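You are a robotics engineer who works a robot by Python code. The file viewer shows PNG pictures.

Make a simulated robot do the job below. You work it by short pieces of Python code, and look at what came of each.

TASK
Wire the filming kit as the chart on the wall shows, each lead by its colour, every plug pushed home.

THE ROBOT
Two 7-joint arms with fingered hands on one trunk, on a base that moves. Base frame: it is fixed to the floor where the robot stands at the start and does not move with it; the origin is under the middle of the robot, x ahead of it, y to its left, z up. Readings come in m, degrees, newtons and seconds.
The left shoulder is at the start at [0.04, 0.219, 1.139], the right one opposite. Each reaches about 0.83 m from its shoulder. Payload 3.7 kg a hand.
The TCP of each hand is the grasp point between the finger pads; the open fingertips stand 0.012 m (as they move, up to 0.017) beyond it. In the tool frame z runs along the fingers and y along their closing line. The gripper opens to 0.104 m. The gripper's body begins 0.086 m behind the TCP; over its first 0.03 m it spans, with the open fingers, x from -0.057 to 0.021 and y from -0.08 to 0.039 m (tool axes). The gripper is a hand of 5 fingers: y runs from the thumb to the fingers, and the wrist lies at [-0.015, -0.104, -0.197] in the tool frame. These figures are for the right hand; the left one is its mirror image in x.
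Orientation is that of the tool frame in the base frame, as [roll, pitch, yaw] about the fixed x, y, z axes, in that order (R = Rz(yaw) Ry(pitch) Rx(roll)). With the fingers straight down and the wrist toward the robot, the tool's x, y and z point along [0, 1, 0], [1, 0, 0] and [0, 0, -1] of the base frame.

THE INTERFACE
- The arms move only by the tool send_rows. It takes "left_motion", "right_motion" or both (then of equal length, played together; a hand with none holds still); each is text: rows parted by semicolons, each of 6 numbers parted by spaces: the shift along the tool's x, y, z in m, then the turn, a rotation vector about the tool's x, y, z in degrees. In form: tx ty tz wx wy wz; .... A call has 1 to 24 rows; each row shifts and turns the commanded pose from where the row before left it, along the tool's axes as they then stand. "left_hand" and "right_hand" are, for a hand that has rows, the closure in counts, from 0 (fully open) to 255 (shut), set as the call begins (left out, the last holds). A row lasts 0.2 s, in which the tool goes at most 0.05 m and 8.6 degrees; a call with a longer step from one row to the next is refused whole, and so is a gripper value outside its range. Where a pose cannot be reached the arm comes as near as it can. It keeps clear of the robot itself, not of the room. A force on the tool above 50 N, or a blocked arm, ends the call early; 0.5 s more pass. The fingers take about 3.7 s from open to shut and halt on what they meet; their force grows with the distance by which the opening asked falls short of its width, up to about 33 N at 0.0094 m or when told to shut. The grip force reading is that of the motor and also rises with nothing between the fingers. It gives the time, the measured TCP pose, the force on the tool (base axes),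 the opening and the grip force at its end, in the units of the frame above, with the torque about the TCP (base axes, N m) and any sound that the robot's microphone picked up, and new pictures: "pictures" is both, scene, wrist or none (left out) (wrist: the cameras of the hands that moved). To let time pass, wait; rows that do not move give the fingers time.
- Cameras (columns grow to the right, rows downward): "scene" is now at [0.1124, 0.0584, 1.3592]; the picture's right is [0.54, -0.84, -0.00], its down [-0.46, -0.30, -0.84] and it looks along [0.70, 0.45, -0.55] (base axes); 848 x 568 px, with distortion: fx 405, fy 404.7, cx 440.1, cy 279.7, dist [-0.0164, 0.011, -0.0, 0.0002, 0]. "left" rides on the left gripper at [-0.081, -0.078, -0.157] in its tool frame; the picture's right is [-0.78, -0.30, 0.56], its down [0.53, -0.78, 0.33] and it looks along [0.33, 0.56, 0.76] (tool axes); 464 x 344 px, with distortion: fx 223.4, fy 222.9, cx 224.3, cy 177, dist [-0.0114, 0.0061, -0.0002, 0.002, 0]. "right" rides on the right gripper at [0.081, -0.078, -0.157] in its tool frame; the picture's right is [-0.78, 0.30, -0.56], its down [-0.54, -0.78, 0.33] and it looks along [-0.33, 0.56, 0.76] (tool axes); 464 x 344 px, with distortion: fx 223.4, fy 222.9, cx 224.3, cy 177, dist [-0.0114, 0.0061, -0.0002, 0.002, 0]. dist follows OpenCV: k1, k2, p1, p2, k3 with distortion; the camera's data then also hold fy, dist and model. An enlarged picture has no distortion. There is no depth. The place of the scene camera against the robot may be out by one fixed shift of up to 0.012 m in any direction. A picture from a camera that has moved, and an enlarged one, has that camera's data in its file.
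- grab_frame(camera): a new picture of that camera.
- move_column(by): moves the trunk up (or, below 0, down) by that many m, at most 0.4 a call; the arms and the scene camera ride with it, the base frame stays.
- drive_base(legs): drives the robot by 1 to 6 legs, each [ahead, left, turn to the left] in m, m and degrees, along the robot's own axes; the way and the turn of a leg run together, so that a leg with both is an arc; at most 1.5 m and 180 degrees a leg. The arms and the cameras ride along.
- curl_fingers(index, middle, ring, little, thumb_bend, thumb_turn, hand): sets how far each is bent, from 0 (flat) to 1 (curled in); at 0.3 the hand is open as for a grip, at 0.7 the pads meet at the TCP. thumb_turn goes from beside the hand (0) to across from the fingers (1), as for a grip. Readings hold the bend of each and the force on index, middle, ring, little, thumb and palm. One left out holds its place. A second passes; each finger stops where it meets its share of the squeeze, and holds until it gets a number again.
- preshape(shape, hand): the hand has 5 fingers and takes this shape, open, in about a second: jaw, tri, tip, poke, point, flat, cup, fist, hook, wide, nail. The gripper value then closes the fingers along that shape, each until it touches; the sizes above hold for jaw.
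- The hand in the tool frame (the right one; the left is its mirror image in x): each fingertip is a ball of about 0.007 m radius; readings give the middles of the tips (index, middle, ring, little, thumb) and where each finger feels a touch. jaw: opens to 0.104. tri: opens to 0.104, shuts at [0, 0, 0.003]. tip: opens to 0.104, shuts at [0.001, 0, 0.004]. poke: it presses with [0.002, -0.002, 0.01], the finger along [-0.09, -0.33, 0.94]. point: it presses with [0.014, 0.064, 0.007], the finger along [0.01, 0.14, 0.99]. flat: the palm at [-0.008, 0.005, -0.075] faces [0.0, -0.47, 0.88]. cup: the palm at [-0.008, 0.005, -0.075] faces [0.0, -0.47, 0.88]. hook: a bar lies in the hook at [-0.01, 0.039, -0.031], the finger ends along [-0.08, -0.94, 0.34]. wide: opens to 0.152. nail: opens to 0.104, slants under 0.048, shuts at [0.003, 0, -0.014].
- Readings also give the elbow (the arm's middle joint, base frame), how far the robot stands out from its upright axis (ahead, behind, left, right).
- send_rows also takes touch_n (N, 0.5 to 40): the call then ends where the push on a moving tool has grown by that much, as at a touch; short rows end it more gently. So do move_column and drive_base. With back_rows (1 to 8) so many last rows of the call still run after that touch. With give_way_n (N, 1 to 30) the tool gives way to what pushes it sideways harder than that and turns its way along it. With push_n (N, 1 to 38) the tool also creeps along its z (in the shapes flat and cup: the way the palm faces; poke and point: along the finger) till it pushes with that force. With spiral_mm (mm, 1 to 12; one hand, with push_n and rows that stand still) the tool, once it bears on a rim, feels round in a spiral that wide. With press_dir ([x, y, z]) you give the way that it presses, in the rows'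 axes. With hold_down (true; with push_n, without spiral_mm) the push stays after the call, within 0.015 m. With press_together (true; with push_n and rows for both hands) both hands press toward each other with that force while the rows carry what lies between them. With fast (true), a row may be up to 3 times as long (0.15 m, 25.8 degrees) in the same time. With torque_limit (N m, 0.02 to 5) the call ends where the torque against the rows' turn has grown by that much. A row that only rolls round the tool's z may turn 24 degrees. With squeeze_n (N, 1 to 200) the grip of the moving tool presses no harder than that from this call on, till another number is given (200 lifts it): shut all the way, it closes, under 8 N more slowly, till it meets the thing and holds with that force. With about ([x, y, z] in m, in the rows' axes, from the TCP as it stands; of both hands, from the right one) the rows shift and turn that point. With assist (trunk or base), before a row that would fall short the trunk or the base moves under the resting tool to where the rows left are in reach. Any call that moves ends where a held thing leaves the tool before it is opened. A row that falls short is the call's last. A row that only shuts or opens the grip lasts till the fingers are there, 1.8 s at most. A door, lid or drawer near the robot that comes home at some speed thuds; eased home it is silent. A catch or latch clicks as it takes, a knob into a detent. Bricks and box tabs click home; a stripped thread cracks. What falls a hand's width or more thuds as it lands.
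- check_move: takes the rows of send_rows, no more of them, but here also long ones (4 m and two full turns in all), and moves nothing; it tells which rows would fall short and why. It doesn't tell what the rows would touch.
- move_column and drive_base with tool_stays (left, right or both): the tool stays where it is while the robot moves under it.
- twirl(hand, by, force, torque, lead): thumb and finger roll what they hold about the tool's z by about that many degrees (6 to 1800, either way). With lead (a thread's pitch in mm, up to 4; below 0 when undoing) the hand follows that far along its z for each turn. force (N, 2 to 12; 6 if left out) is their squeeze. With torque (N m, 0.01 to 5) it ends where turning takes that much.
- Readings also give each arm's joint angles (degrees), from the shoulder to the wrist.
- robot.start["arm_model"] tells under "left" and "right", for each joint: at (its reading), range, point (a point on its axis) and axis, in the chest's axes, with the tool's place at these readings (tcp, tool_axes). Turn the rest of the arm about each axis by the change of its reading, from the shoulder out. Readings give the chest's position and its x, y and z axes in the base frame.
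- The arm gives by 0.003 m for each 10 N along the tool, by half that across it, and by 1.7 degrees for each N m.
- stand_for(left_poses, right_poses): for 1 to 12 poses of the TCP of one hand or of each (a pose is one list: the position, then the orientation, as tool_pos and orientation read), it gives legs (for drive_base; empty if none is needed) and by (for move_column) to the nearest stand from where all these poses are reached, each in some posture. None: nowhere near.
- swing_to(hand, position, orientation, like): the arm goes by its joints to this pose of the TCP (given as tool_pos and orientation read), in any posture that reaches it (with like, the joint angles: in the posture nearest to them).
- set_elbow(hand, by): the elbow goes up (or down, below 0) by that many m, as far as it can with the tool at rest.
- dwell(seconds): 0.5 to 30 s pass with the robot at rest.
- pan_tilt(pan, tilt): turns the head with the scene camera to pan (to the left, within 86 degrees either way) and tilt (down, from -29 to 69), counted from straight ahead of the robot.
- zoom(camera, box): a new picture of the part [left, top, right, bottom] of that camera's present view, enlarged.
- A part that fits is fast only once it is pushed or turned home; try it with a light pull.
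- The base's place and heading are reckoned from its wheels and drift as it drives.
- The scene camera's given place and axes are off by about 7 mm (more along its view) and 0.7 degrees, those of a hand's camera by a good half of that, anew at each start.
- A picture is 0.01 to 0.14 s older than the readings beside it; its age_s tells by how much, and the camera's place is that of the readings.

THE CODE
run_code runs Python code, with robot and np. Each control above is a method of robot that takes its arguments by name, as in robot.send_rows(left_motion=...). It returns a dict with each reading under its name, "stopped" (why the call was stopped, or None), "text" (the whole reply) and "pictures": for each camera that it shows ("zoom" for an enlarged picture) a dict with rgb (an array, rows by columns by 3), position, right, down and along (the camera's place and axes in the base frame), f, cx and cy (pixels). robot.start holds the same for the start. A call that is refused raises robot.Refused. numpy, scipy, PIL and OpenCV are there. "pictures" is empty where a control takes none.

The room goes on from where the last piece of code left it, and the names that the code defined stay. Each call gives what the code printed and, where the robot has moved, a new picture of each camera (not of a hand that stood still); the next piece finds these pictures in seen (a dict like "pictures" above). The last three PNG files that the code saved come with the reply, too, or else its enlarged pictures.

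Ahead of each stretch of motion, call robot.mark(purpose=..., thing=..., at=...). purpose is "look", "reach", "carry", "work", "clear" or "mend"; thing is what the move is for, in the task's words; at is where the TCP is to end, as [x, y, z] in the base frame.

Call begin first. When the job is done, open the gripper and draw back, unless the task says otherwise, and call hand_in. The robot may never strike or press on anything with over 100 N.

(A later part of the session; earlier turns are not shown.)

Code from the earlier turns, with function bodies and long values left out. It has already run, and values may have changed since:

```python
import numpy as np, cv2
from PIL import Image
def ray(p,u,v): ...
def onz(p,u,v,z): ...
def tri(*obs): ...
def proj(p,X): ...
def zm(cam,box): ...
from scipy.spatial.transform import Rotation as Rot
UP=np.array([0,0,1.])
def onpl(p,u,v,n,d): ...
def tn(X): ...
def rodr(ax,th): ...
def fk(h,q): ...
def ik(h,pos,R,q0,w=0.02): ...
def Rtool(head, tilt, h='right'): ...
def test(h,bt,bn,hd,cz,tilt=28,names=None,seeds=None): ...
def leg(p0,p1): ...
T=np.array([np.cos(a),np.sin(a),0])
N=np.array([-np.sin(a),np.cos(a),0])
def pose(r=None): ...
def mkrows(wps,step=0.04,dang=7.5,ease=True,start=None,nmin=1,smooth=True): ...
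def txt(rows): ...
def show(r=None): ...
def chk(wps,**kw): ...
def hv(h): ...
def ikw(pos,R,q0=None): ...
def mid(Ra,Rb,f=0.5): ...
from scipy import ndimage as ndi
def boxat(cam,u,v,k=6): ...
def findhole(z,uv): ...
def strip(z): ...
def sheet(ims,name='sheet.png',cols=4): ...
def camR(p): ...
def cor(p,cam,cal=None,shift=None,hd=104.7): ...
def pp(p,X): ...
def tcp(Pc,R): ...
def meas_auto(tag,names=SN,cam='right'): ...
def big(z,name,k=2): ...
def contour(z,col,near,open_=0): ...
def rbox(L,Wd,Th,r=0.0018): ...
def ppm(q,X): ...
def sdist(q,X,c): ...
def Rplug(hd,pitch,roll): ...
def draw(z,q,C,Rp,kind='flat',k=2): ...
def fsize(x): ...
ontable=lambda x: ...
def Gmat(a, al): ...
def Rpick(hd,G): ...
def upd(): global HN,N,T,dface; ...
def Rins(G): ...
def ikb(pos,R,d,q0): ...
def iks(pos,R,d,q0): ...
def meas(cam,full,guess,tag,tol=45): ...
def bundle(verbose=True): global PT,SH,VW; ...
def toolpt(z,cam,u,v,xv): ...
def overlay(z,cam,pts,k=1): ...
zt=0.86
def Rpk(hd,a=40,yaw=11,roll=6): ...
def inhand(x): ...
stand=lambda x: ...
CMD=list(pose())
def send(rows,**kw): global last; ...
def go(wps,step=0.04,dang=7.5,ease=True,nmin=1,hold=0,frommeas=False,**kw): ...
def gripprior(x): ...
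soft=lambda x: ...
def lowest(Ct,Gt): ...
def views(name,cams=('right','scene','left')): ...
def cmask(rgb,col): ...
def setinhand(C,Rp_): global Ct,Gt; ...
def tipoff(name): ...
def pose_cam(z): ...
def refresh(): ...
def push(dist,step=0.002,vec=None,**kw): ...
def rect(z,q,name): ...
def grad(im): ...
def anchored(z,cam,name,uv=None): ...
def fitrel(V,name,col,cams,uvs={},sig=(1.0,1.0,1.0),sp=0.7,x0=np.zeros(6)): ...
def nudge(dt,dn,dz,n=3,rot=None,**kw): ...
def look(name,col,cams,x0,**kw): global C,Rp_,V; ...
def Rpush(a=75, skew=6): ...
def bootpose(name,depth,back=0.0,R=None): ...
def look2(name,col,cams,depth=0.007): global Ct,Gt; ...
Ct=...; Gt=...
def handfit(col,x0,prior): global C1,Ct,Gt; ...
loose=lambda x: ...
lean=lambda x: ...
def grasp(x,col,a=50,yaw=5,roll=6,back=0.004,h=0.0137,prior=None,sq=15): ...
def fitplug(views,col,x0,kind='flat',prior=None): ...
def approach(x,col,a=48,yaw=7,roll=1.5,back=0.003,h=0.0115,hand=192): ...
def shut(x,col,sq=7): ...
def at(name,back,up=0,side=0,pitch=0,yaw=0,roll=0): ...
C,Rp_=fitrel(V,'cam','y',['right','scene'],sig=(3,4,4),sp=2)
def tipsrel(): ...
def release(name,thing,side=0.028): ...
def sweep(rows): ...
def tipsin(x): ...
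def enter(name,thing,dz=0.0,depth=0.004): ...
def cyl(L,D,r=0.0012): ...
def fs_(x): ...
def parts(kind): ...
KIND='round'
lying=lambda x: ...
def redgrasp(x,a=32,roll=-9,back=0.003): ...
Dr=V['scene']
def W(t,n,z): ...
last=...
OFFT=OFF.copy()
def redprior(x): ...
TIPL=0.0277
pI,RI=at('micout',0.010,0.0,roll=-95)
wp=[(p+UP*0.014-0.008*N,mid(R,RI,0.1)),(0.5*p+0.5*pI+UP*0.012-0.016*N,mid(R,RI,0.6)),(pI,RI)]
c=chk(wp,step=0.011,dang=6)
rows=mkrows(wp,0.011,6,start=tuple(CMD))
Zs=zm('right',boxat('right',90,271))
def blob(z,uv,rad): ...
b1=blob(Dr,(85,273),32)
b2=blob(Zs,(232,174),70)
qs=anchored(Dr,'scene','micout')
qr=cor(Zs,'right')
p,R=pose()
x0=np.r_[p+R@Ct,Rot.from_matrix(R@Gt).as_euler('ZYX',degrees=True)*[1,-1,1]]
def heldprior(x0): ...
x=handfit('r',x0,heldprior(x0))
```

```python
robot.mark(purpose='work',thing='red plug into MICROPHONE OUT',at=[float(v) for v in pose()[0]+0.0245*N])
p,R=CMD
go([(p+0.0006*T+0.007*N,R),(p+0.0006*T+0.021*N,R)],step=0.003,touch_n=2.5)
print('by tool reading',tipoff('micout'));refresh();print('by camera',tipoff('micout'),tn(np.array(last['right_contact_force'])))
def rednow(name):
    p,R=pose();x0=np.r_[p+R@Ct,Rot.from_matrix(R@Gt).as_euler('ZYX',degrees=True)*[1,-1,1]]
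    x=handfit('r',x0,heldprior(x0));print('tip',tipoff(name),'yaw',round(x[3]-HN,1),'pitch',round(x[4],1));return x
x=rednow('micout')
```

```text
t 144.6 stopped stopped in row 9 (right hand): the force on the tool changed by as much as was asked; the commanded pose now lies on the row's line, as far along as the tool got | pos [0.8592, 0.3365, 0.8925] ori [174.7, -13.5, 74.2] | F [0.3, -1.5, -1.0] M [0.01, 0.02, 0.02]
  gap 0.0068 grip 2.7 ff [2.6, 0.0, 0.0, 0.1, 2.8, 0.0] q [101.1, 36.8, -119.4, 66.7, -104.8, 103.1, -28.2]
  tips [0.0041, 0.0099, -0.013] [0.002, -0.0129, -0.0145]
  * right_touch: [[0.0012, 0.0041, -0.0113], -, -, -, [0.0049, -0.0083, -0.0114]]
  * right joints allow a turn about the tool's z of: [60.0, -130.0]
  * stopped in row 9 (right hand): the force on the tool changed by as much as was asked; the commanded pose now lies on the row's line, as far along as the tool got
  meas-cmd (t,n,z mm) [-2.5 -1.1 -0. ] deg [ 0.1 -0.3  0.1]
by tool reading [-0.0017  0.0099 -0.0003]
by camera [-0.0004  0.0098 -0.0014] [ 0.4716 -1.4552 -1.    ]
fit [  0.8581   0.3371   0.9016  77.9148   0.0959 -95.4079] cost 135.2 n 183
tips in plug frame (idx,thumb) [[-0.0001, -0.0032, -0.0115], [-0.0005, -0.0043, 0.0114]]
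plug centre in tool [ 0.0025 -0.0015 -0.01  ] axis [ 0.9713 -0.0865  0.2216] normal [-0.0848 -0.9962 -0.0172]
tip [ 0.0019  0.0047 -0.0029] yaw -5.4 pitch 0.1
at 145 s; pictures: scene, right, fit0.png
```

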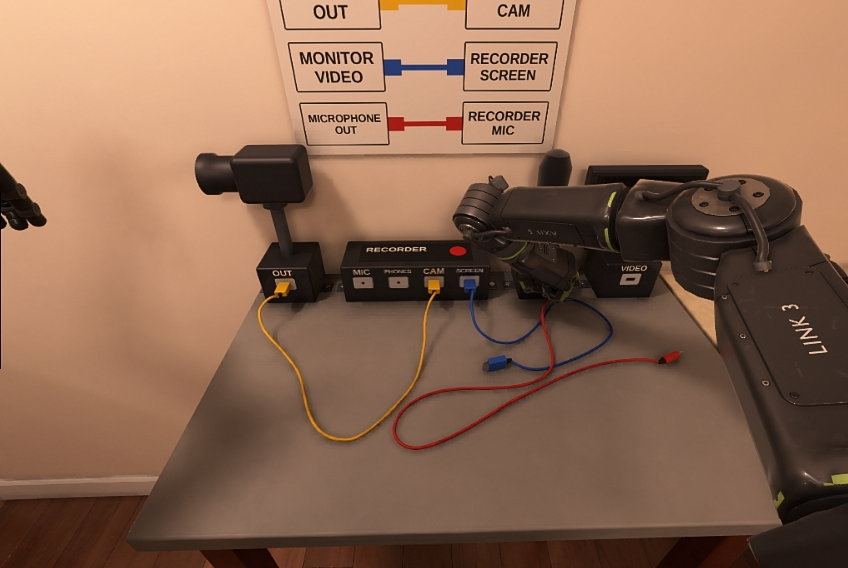

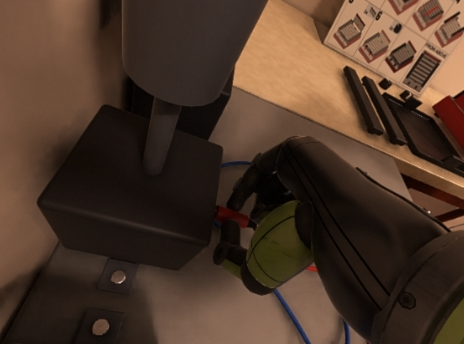

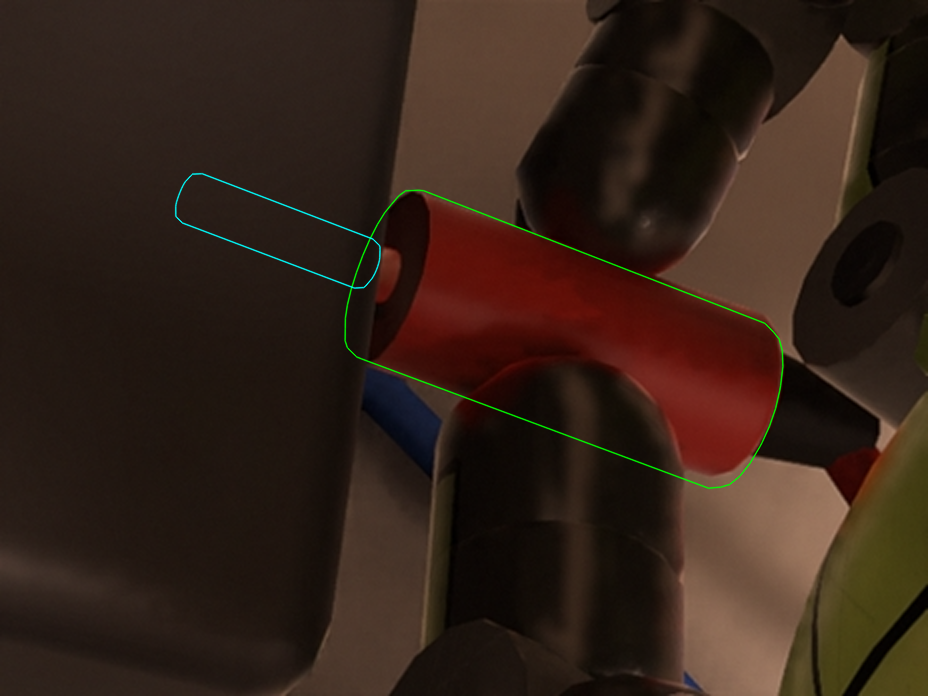

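```python
nudge(2,0,1.8,3,rot=(-4.5,0,4),right_hand=255,squeeze_n=14)
if last['right_finger forces'][0]>4:
    push(0.009,step=0.002,touch_n=7)
refresh();x=rednow('micout');big(zm('right',[150,130,310,290]),'a.png')
```

```text
t 145.6 stopped None | pos [0.8624, 0.3359, 0.8931] ori [174.2, -8.7, 78.7] | F [-1.2, -0.7, 0.0] M [0.0, -0.03, 0.03]
  gap 0.0057 grip 11.4 ff [7.2, 0.0, 0.1, 0.1, 8.7, 0.0] q [101.5, 36.8, -119.6, 65.4, -104.3, 102.9, -35.9]
  tips [0.0036, 0.0091, -0.0125] [0.002, -0.0129, -0.0145]
  * right_touch: [[0.0001, 0.0034, -0.0092], -, -, -, [0.005, -0.0081, -0.0111]]
  * right joints allow a turn about the tool's z of: [50.0, -130.0]
  meas-cmd (t,n,z mm) [ 1.2 -0.3 -1.2] deg [-0.3  0.1  0.4]
  F(t,n,z) [-1.1 -0.8  0. ] M [ 0.   -0.03  0.03]
t 147.1 stopped stopped in row 5 (right hand): the force on the tool changed by as much as was asked; the commanded pose now lies on the row's line, as far along as the tool got | pos [0.8646, 0.3381, 0.8918] ori [174.1, -8.4, 78.2] | F [0.3, -2.5, 0.5] M [0.02, -0.01, -0.01]
  gap 0.005 grip 14.4 ff [12.9, 0.1, 0.0, 0.0, 14.4, 0.0] q [101.0, 36.1, -119.5, 63.6, -104.2, 102.8, -36.7]
  tips [0.0079, 0.0083, -0.0143] [0.0008, -0.0114, -0.015]
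  * right_touch: [[0.0078, 0.0026, -0.011], -, -, -, [0.0045, -0.0079, -0.0117]]
  * right joints allow a turn about the tool's z of: [40.0, -130.0]
  * stopped in row 5 (right hand): the force on the tool changed by as much as was asked; the commanded pose now lies on the row's line, as far along as the tool got
  meas-cmd (t,n,z mm) [ 3.1 -6.9 -2.5] deg [-0.6  0.  -0.1]
  F(t,n,z) [ 0.6 -2.4  0.5]
fit [  0.8621   0.3355   0.9015  83.7006  -4.2942 -95.6024] cost 122.3 n 166
tips in plug frame (idx,thumb) [[0.0068, -0.0078, -0.0089], [0.0021, -0.0071, 0.0115]]
plug centre in tool [-0.0013  0.0003 -0.0083] axis [ 0.971  -0.1181  0.2078] normal [-0.1162 -0.993  -0.0215]
tip [ 0.0032  0.0036 -0.0051] yaw 0.3 pitch -4.3
at 147 s; pictures: scene, right, fit0.png, a.png
```

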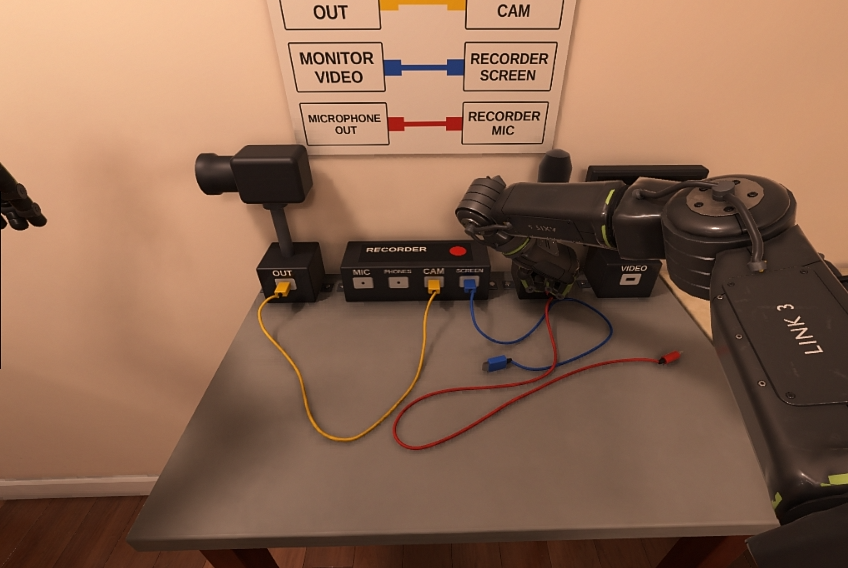

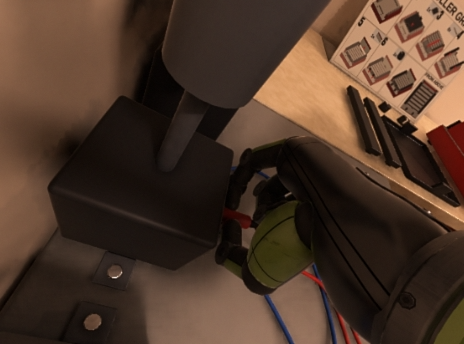

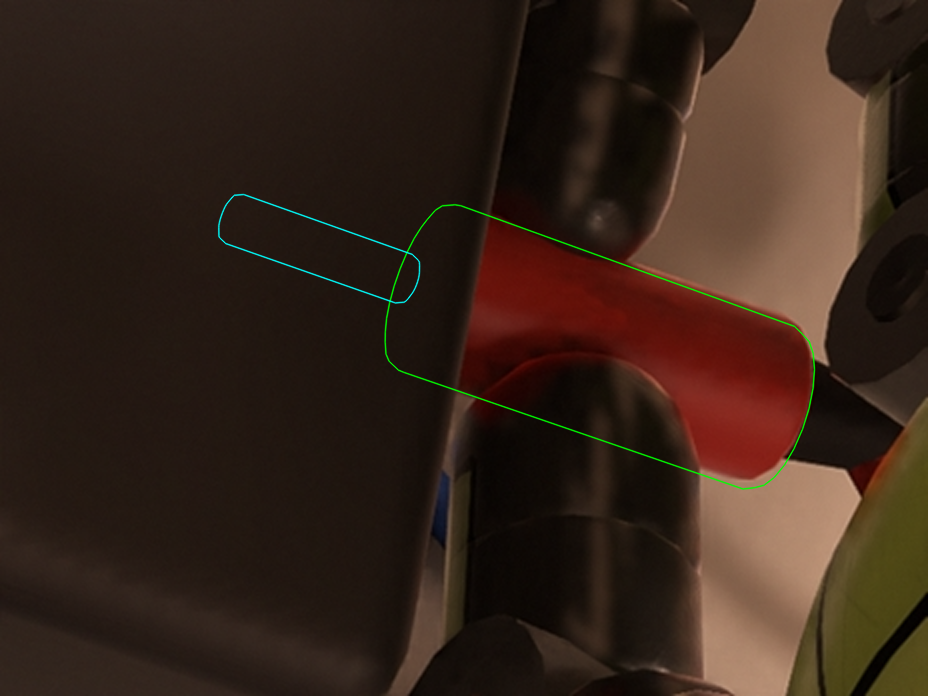

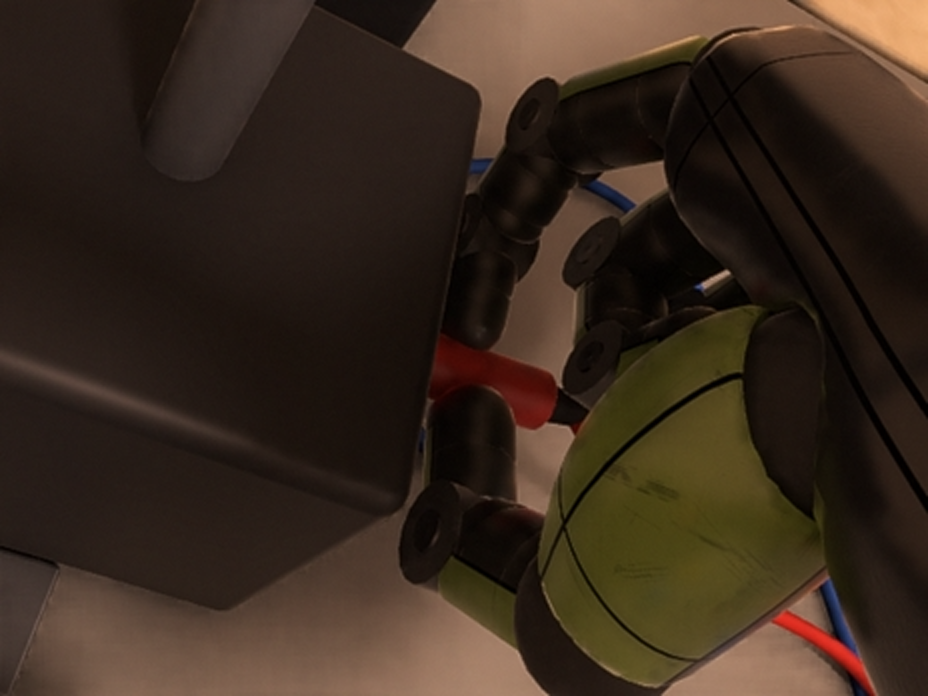

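```python
robot.mark(purpose='work',thing='red plug in MICROPHONE OUT (change to a pad grip for the push)',at=[float(v) for v in PT['micout']-0.03*N])
nudge(0,-1.5,0,1)
send([np.zeros(6)],right_hand=195);refresh()
C1=zm('right',boxat('right',235,218));big(C1,'a.png');big(zm('scene',boxat('scene',548,290,9)),'b.png',1)
```

```text
t 147.7 stopped None | pos [0.8599, 0.3384, 0.8936] ori [174.2, -9.0, 78.5] | F [-2.9, -0.4, 0.0] M [0.03, -0.03, 0.09]
  gap 0.0044 grip 14.2 ff [12.3, 0.0, 0.0, 0.1, 15.4, 0.0] q [101.3, 36.3, -119.4, 64.6, -104.4, 102.8, -36.0]
  tips [0.0044, 0.0083, -0.013] [0.0035, -0.0123, -0.0144]
  * right_touch: [[0.0015, 0.0027, -0.0103], -, -, -, [0.0044, -0.0077, -0.0115]]
  * right joints allow a turn about the tool's z of: [40.0, -130.0]
  meas-cmd (t,n,z mm) [-4.7  1.3  1.8] deg [0.6 0.  0.3]
  F(t,n,z) [-2.8 -0.7  0. ] M [ 0.03 -0.03  0.09]
t 149.0 stopped None | pos [0.8621, 0.338, 0.8949] ori [174.2, -9.0, 78.3] | F [-0.2, 0.7, 0.6] M [-0.03, -0.03, -0.02]
  gap 0.0255 grip 0.2 ff [0.0, 0.1, 0.1, 0.0, 0.0, 0.0] q [101.2, 36.4, -119.5, 64.4, -104.3, 102.8, -36.1]
  tips [0.0015, 0.0198, -0.0141] [0.0019, -0.0213, -0.0151]
  * left_mean force: [0.07, -0.06, 0.06]
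  * right_mean force: [-1.0, -0.14, -0.04]
  * right joints allow a turn about the tool's z of: [40.0, -130.0]
  meas-cmd (t,n,z mm) [-2.5  1.1  3.1] deg [0.6 0.  0.1]
at 149 s; pictures: scene, right, a.png, b.png
```

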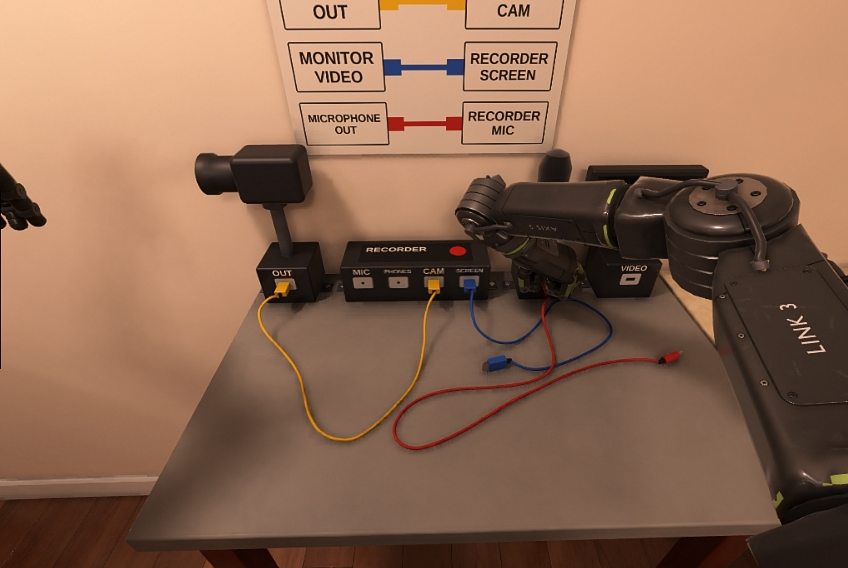

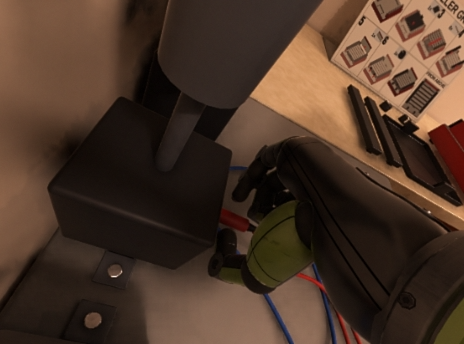

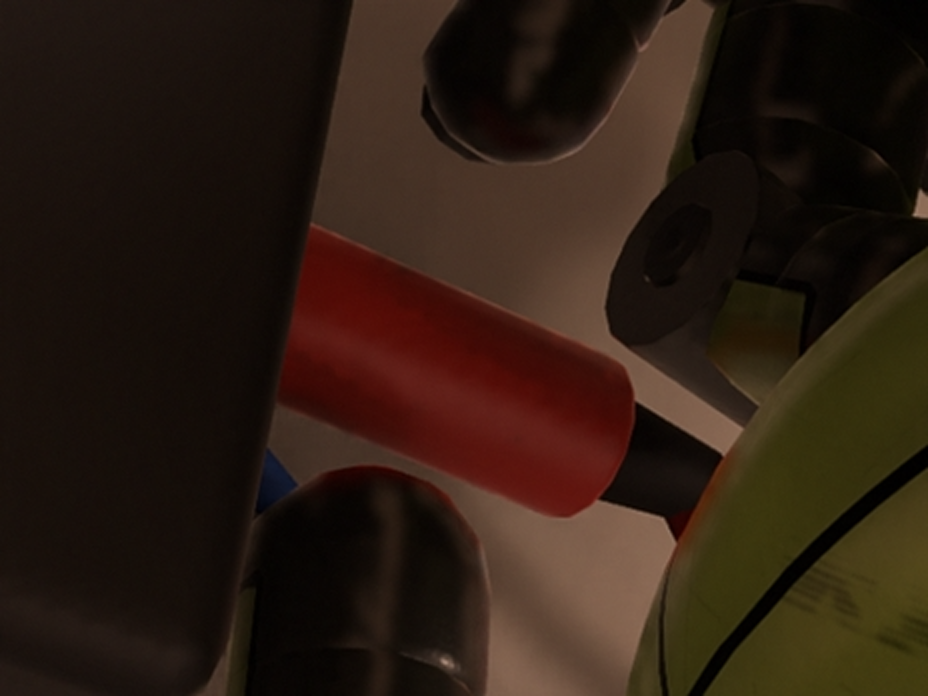

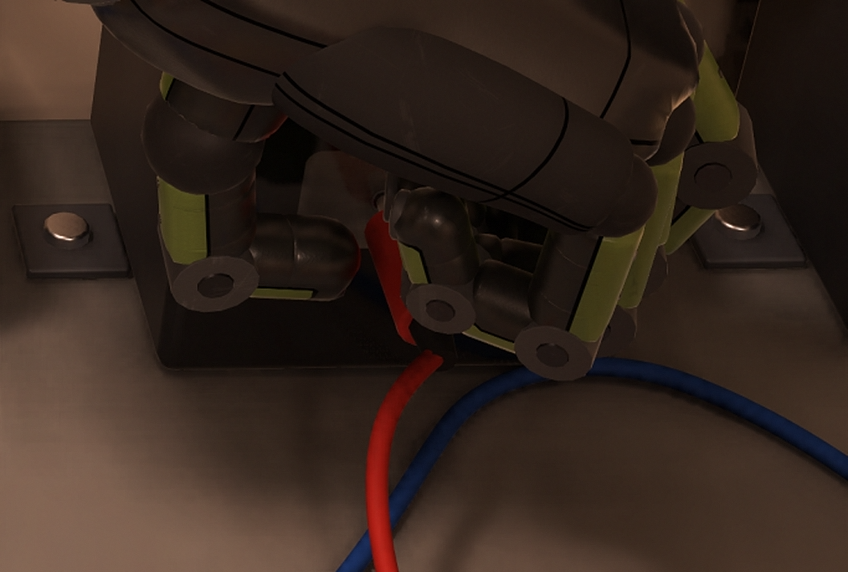

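```python
OFF=OFFT
def Rside(a,rho): return rodr(N,np.radians(rho))@Rtool(HN,a)
p,R=pose();CMD[:]=[p,R];S_=PT['micout']
R1_=Rside(45,10);R2_=Rside(50,80)
wp=[(p+UP*0.02-0.008*N,mid(R,R1_,0.15)),(S_-0.035*N+0.008*T+UP*0.04,R1_)]
c=chk(wp,step=0.02,dang=8);cm,wm=sweep(mkrows(wp,0.02,8,start=tuple(CMD)))
pp_,RR=CMD
for r_ in mkrows(wp,0.02,8,start=tuple(CMD)):
    pp_=pp_+RR@r_[:3];RR=RR@Rot.from_rotvec(r_[3:],degrees=True).as_matrix();cc=tn(pp_+RR@[0.085,-0.085,-0.167]);print(np.hypot(cc[0]-0.814,cc[1]-0.5015).round(3),end=' ')
if 'every row' in c['text']:
    go(wp,step=0.02,dang=8)
    last=robot.preshape(shape='tip',hand='right');show()
    wp=[(S_-0.034*N+0.03*T+UP*0.035,mid(R1_,R2_,0.7)),(tcp(S_-0.031*N+0.024*T+UP*0.0,R2_),R2_)]
    cm,wm=sweep(mkrows(wp,0.012,7,start=tuple(CMD)))
    go(wp,step=0.012,dang=7,right_hand=175);refresh()
    p,R=pose();Ct,Gt=R.T@(S_-0.023*N-0.002*UP-p),R.T@Rplug(HN,5,0)
    look('micout','r',['right','scene'],[0,0,0,0,0,0],sig=(8,8,8));tipsrel()
```

```text
7 rows: every row is in reach
right fingertips at the last pose, as now bent (base frame): [[0.887, 0.313, 0.951], [0.863, 0.283, 0.971], [0.857, 0.266, 0.967], [0.854, 0.254, 0.963], [0.847, 0.317, 0.959]]
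cam nearest the devices [0.723 0.494 1.075]
wrist nearest the devices [0.693 0.393 1.084]
tcp nearest the devices [0.817 0.433 0.903]
knuckle height [0.064 0.073 0.074 0.074 0.075 0.075 0.075]
0.091 0.09 0.093 0.103 0.117 0.135 0.145 t 150.8 stopped None | pos [0.868, 0.3235, 0.9433] ori [-166.0, -44.2, 74.0] | F [-0.1, -0.6, 0.6] M [0.01, 0.0, 0.02]
  gap 0.0256 grip 0.0 ff [0.0, 0.0, 0.0, 0.0, 0.0, 0.0] q [109.6, 59.6, -119.1, 106.5, -130.4, 92.0, -0.9]
  tips [0.0015, 0.0198, -0.0141] [0.0019, -0.0213, -0.0151]
  * right joints allow a turn about the tool's z of: [200.0, -50.0]
  meas-cmd (t,n,z mm) [ 2.7 -0.3 -1.2] deg [ 0.1 -0.   0.5]
t 151.7 stopped None | pos [0.8677, 0.3236, 0.9431] ori [-166.2, -44.2, 74.1] | F [0.5, -0.2, 0.1] M [0.0, -0.03, -0.02]
  gap 0.0967 grip 0.1 ff [0.0, 0.1, 0.0, 0.0, 0.0, 0.0] q [109.6, 59.6, -119.1, 106.4, -130.3, 92.0, -1.0]
  tips [0.0, 0.0559, 0.0037] [0.0009, -0.0581, 0.0015]
cam nearest the devices [0.781 0.364 1.137]
wrist nearest the devices [0.751 0.272 1.093]
tcp nearest the devices [0.84  0.423 0.905]
knuckle height [0.073 0.069 0.065 0.061 0.057 0.054 0.051 0.049 0.039 0.028 0.017 0.01 ]
t 154.7 stopped None | pos [0.8848, 0.3234, 0.9049] ori [-96.5, -7.5, 34.0] | F [0.0, -0.4, 1.1] M [-0.02, 0.0, -0.03]
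  gap 0.031 grip 0.0 ff [0.1, 0.1, 0.0, 0.0, 0.0, 0.0] q [96.6, 87.2, -112.0, 102.5, -98.4, 28.0, -3.4]
  tips [-0.0001, 0.0227, 0.0043] [0.0009, -0.0251, 0.0032]
  * right joints allow a turn about the tool's z of: [290.0, -30.0]
  meas-cmd (t,n,z mm) [ 1.5  0.4 -0.2] deg [-0.1  0.1  0.2]
right plate offset mm -3.125 -0.25
scene plate offset mm -1.375 0.25
shift from dead reckoning [0.2 0.6 0.5 0.7 4.1 1.9] | tip-socket (t,n,z mm) [-0.5  5.2  1.3] centre [  0.2 -22.4  -1.5] | yaw,pitch,roll [1.5 5.8 4.1]
tips rel plug [[-0.0121, -0.0282, -0.0184], [-0.0072, -0.018, 0.0281]]
at 155 s; pictures: scene, right, f_right.png, f_scene.png
```

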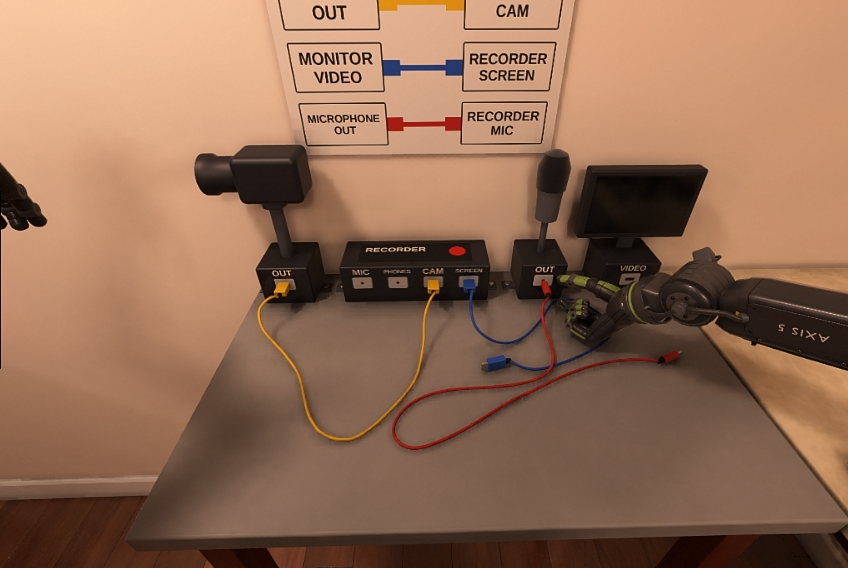

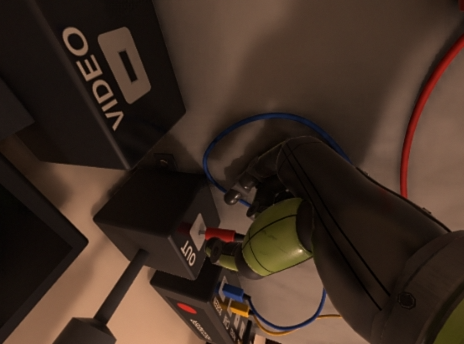

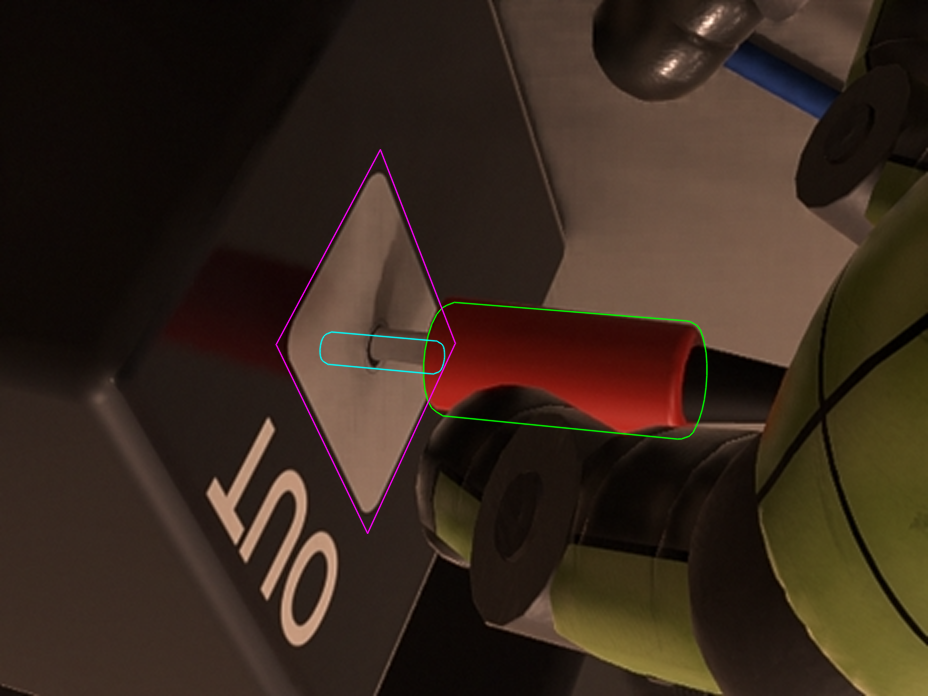

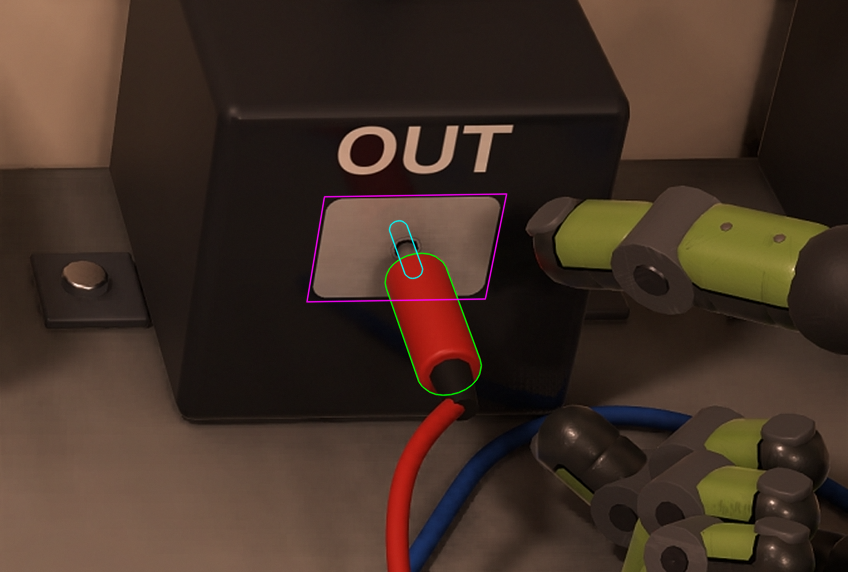

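```python
import inspect
print(pose(),CMD,OFF,KIND,TIPL,C,Rp_)
```

```text
(array([0.8834, 0.3222, 0.9044]), array([[ 0.8222,  0.171 , -0.5429],
       [ 0.5542, -0.0225,  0.8321],
       [ 0.1301, -0.985 , -0.1133]])) [array([0.8833, 0.3232, 0.9051]), array([[ 0.8237,  0.1725, -0.5401],
       [ 0.5512, -0.0201,  0.8341],
       [ 0.133 , -0.9848, -0.1116]])] [0.0003 0.0002 0.0034] round 0.0277 [0.8591 0.3375 0.903 ] [[ 0.0886 -0.9941  0.063 ]
 [ 0.991   0.0815 -0.1065]
 [ 0.1008  0.0719  0.9923]]
at 155 s; pictures: none, as the robot has not moved
```

```python
print(last['text'])
refresh();setinhand(C,Rp_);o=views('micout',('right','scene'));tipsrel()
print(tn(C-PT['micout']))
```

```text
time: 154.7
left_tool_pos: [0.2254, 0.2129, 1.1218]
left_orientation: [-179.9, 0.0, -165.4]
left_contact_force: [0.2, 0.5, -0.4]
left_moment: [-0.03, -0.01, -0.01]
left_finger_gap: 0.1035
left_grasp_force: 0.1
left_shape: jaw
left_bend: [0.3, 0.3, 0.3, 0.3, 0.3, 0.97]
left_finger forces: [0.0, 0.1, 0.0, 0.0, 0.0, 0.1]
left_fingertips: [[-0.0053, 0.058, 0.003], [0.0116, 0.0591, 0.0037], [0.0278, 0.0603, 0.0004], [0.0429, 0.0565, -0.0186], [0.0008, -0.059, 0.0024]]
left_joint angles: [91.1, 31.7, -48.3, 78.5, 55.9, -101.7, 31.9]
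left_elbow: [0.1465, -0.099, 1.1271]
right_tool_pos: [0.8848, 0.3234, 0.9049]
right_orientation: [-96.5, -7.5, 34.0]
right_contact_force: [0.0, -0.4, 1.1]
right_moment: [-0.02, 0.0, -0.03]
right_finger_gap: 0.031
right_grasp_force: 0.0
right_shape: tip
right_bend: [0.57, 0.93, 0.95, 0.96, 0.59, 1.0]
right_finger forces: [0.1, 0.1, 0.0, 0.0, 0.0, 0.0]
right_fingertips: [[-0.0001, 0.0227, 0.0043], [-0.0081, -0.0037, -0.0474], [-0.0248, -0.0071, -0.0548], [-0.0361, -0.0075, -0.0617], [0.0009, -0.0251, 0.0032]]
right_joint angles: [96.6, 87.2, -112.0, 102.5, -98.4, 28.0, -3.4]
right_elbow: [1.086, -0.1031, 1.1025]
right joints allow a turn about the tool's z of: [290.0, -30.0]
trunk travel left (down, up): [-0.347, 0.125]
robot x, y, heading: [0.5853, -0.309, 104.7]
stands out: [0.674, 0.375, 0.451, 0.595]
chest position: [0.5873, -0.3074, 1.1087]
chest axes: [[-0.2518, 0.9678, -0.0018], [-0.9678, -0.2518, 0.0012], [0.0007, 0.002, 1.0]]
head pan, tilt: [-22.1, 35.9]
tips rel plug [[-0.0121, -0.0282, -0.0184], [-0.0072, -0.018, 0.0281]]
[ 0.0002 -0.0224 -0.0015]
at 155 s; pictures: v_right.png, v_scene.png
```

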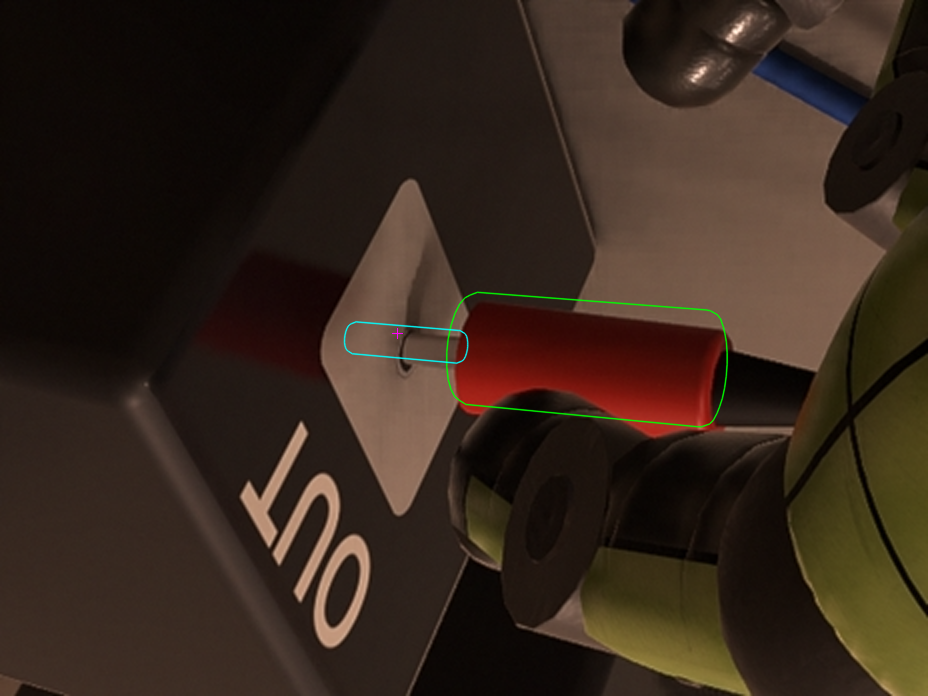

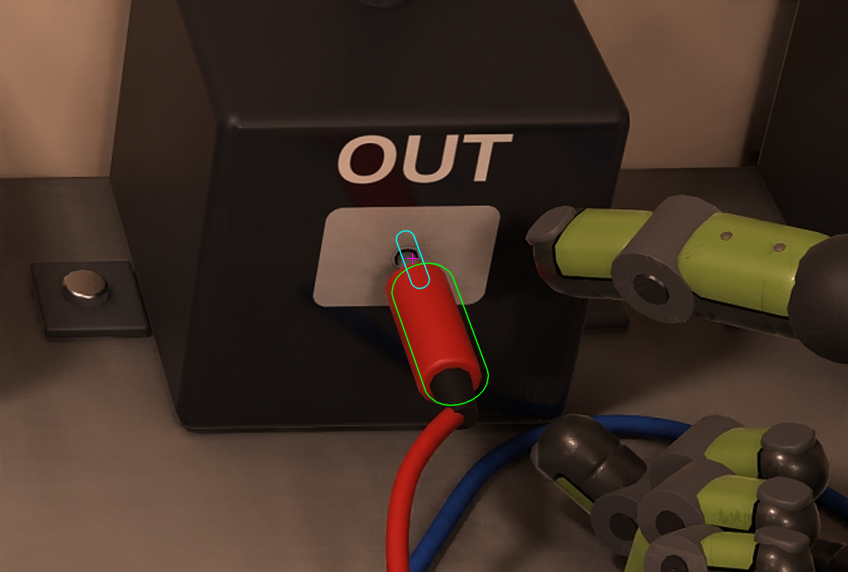

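```python
Cg=C-0.007*Rp_[:,0]-0.0018*T+0.0008*UP
tgt=tcp(Cg,R2_);print(tn(tgt-CMD[0])*1000)
robot.mark(purpose='reach',thing='red plug at MICROPHONE OUT',at=[float(v) for v in tgt])
go([(tgt,R2_)],step=0.009,right_hand=196,touch_n=3)
refresh();setinhand(C,Rp_);o=views('micout',('right','scene'));tipsrel()
```

```text
[-25.3968   1.6867  -1.3836]
t 156.2 stopped None | pos [0.8602, 0.3282, 0.9021] ori [-96.6, -7.7, 34.1] | F [0.8, 0.2, -0.5] M [-0.03, 0.02, 0.02]
  gap 0.0214 grip 0.0 ff [0.0, 0.1, 0.0, 0.0, 0.0, 0.0] q [95.7, 84.2, -111.7, 103.8, -105.4, 28.1, 5.5]
  tips [-0.0007, 0.019, 0.0035] [-0.0008, -0.02, 0.0027]
  * right joints allow a turn about the tool's z of: [290.0, -30.0]
  meas-cmd (t,n,z mm) [ 1.9  0.6 -1.6] deg [-0.1 -0.1  0.3]
tips rel plug [[-0.0102, -0.0045, -0.0194], [-0.0068, 0.0047, 0.0184]]
at 156 s; pictures: scene, right, v_right.png, v_scene.png
```

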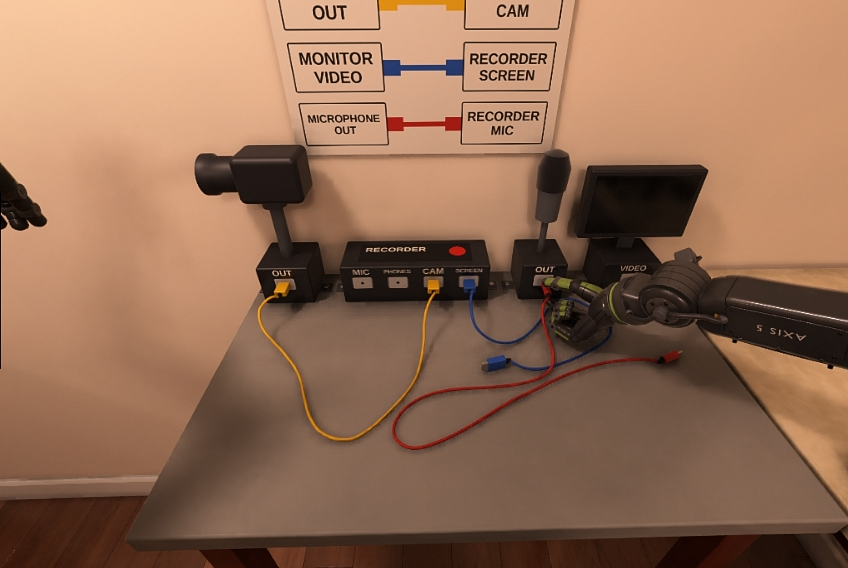

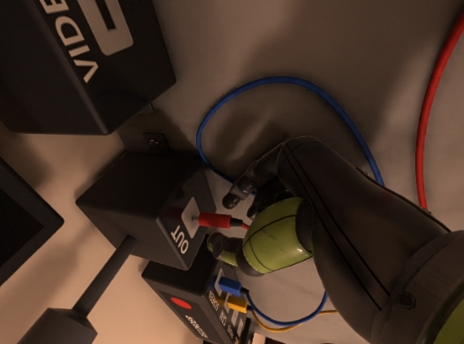

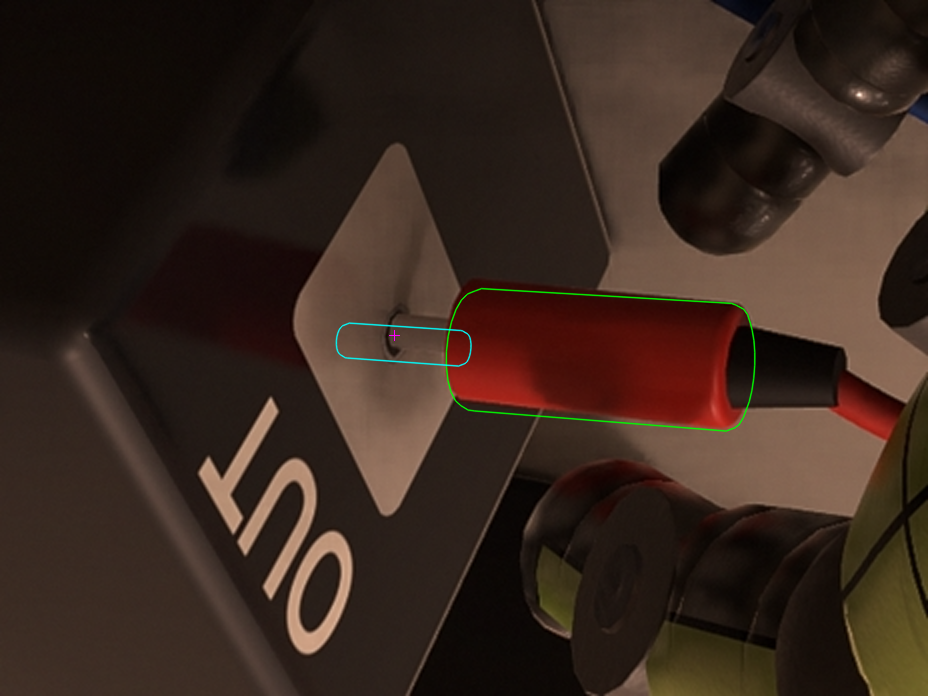

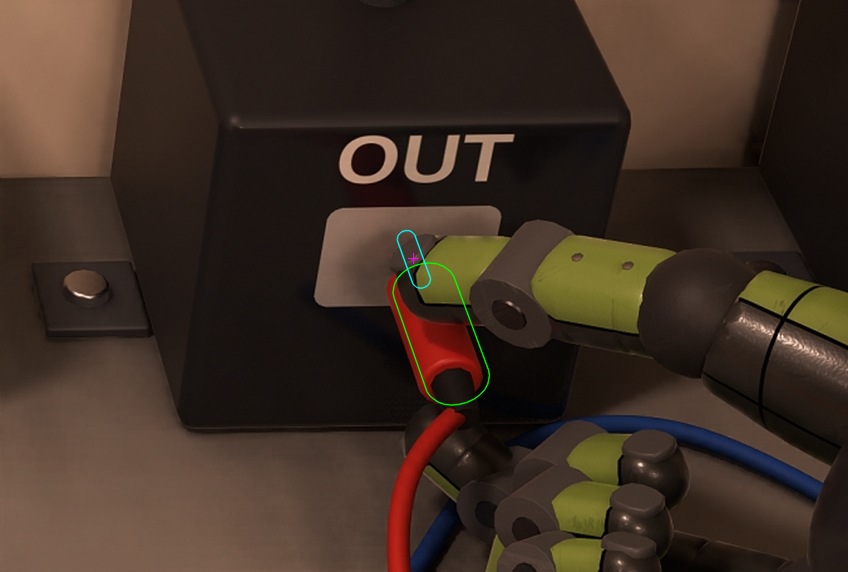

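```python
def tipview(o):
    p,R=pose();tips=np.array(last['right_fingertips'])[[0,4]]@R.T+p
    for cam,z in o.items():
        k=2;q=cor(z,cam);im=draw(z,q,p+R@Ct,R@Gt,KIND,k)
        for X in tips:
            u,v=pp(q,X);r=q['f']*0.007/((X-q['position'])@q['along'])
            cv2.circle(im,(int(round((u+.5)*k*16)),int(round((v+.5)*k*16))),int(r*k*16),(0,200,255),1,cv2.LINE_AA,4)
        Image.fromarray(im).save(f'v_{cam}.png')
tipview(o)
```

```text
at 156 s; pictures: v_right.png, v_scene.png
```

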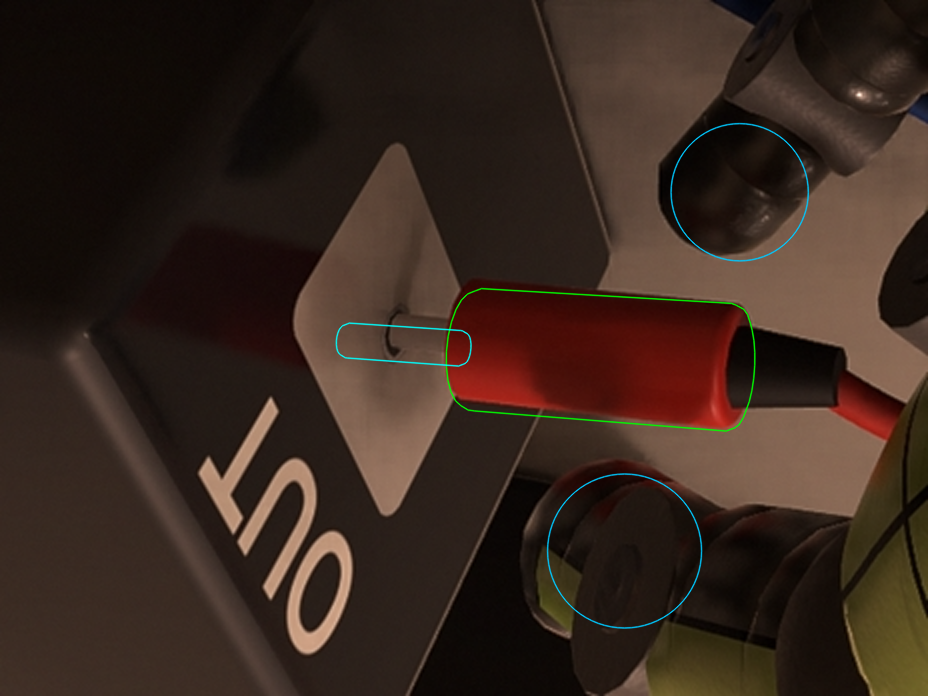

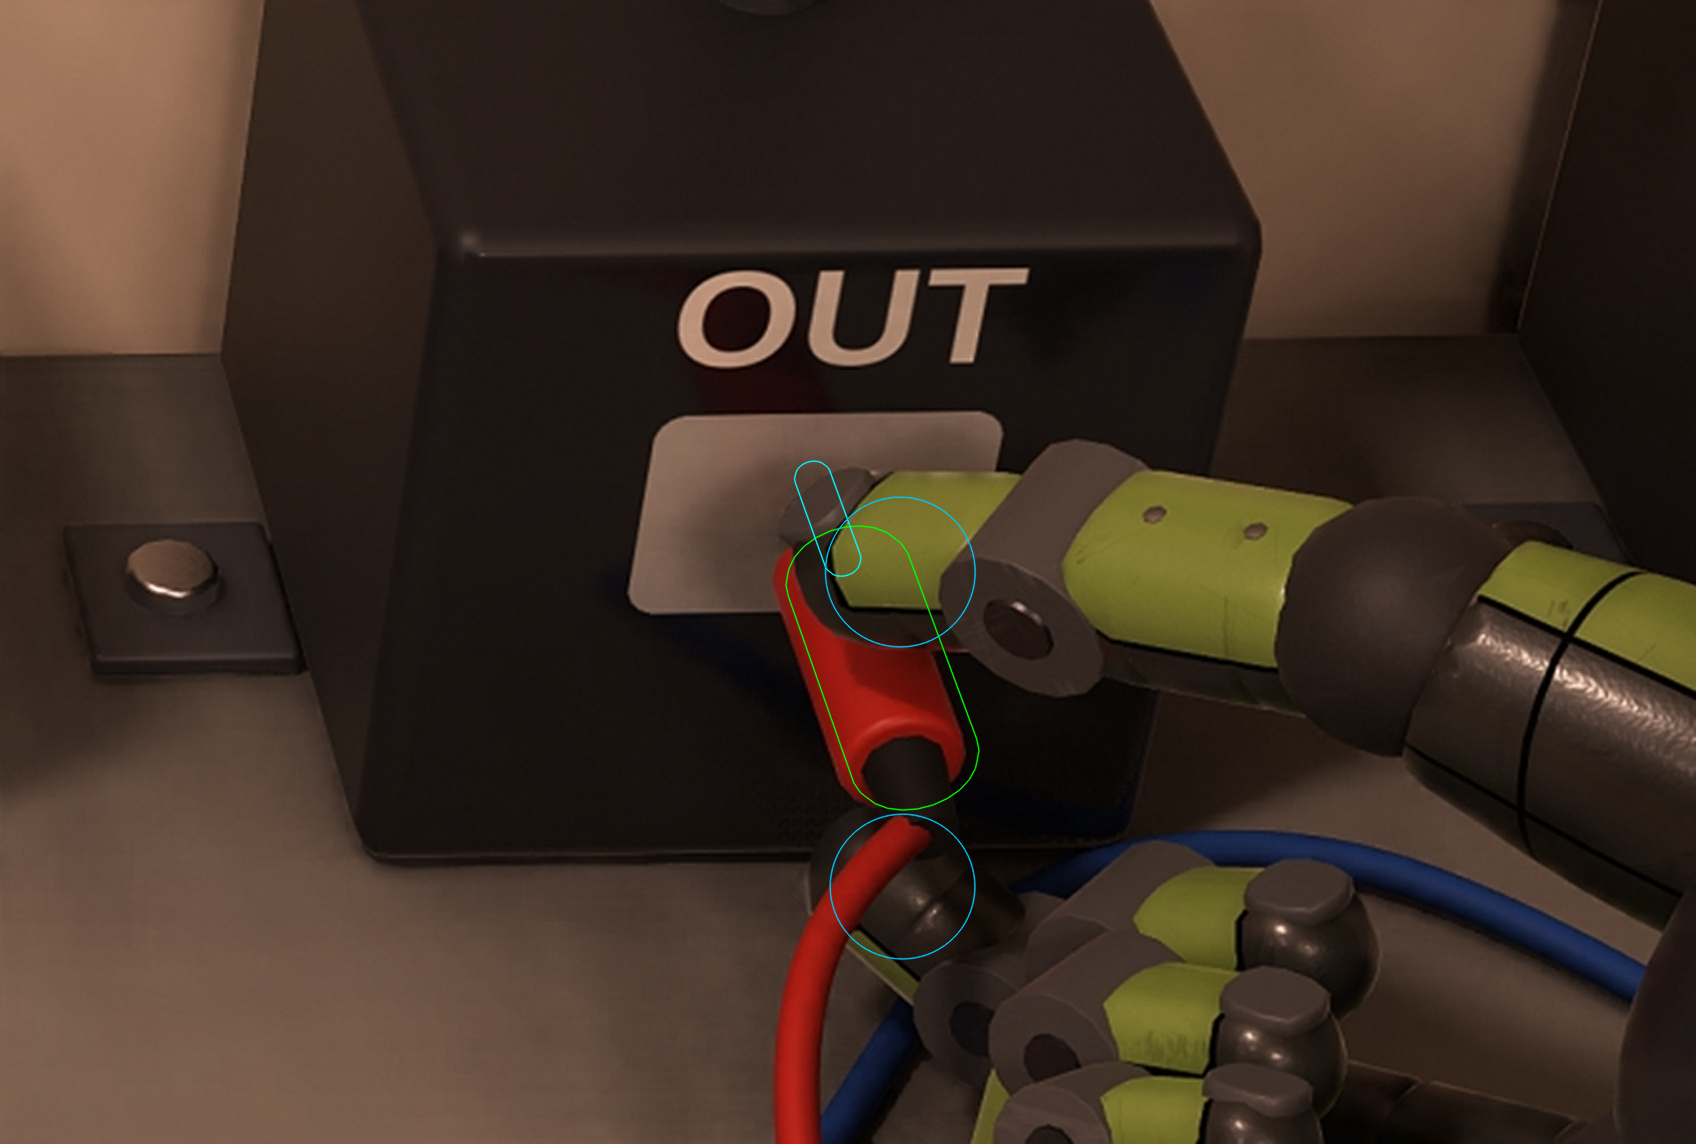

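```python
nudge(-0.8,0.5,1.2,2,right_hand=255,squeeze_n=8)
send([np.zeros(6)])
refresh();look2('micout','r',['right','scene'],0.005)
```

```text
t 157.7 stopped None | pos [0.8599, 0.3277, 0.9033] ori [-96.6, -7.6, 34.0] | F [-0.3, -0.7, -0.2] M [-0.02, 0.02, -0.02]
  gap 0.0064 grip 3.7 ff [5.7, 0.1, 0.1, 0.0, 5.1, 0.0] q [95.8, 84.1, -111.5, 103.8, -105.3, 28.4, 5.5]
  tips [0.0008, 0.01, 0.0043] [-0.0004, -0.0117, 0.0034]
  * right_touch: [[0.0011, 0.0051, 0.0035], -, -, -, [0.0014, -0.0056, 0.0026]]
  * right joints allow a turn about the tool's z of: [290.0, -30.0]
  meas-cmd (t,n,z mm) [ 2.4 -0.4 -1.6] deg [-0.1 -0.1  0.2]
  F(t,n,z) [-0.2 -0.7 -0.2] M [-0.02  0.02 -0.02]
t 158.0 stopped None | pos [0.8598, 0.3276, 0.9034] ori [-96.6, -7.6, 34.1] | F [-0.2, -0.8, 0.8] M [-0.02, -0.01, 0.0]
  gap 0.0067 grip 3.9 ff [4.3, 0.0, 0.0, 0.1, 3.6, 0.0] q [95.8, 84.1, -111.5, 103.8, -105.3, 28.4, 5.5]
  tips [0.0008, 0.01, 0.0043] [0.0002, -0.0128, 0.0021]
  * left_mean force: [-0.03, -0.29, -0.1]
  * right_mean force: [-0.52, -0.68, -0.02]
  * right_touch: [[0.0011, 0.0052, 0.0037], -, -, -, [0.0007, -0.0075, 0.0026]]
  * right joints allow a turn about the tool's z of: [290.0, -30.0]
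  meas-cmd (t,n,z mm) [ 2.3 -0.5 -1.5] deg [-0.1 -0.1  0.3]
right plate offset mm 0.0 -1.1250000000000002
scene plate offset mm -1.25 0.25
shift from dead reckoning [ 0.2  0.4 -0.5  2.7  0.8  1.7] | tip-socket (t,n,z mm) [-0.6  5.4  0.8] centre [  0.2 -22.3  -0.5] | yaw,pitch,roll [1.7 2.7 0.7]
[[-0.0069, -0.001, -0.0115], [-0.0077, 0.0024, 0.0111]]
at 158 s; pictures: scene, right, f_right.png, f_scene.png
```

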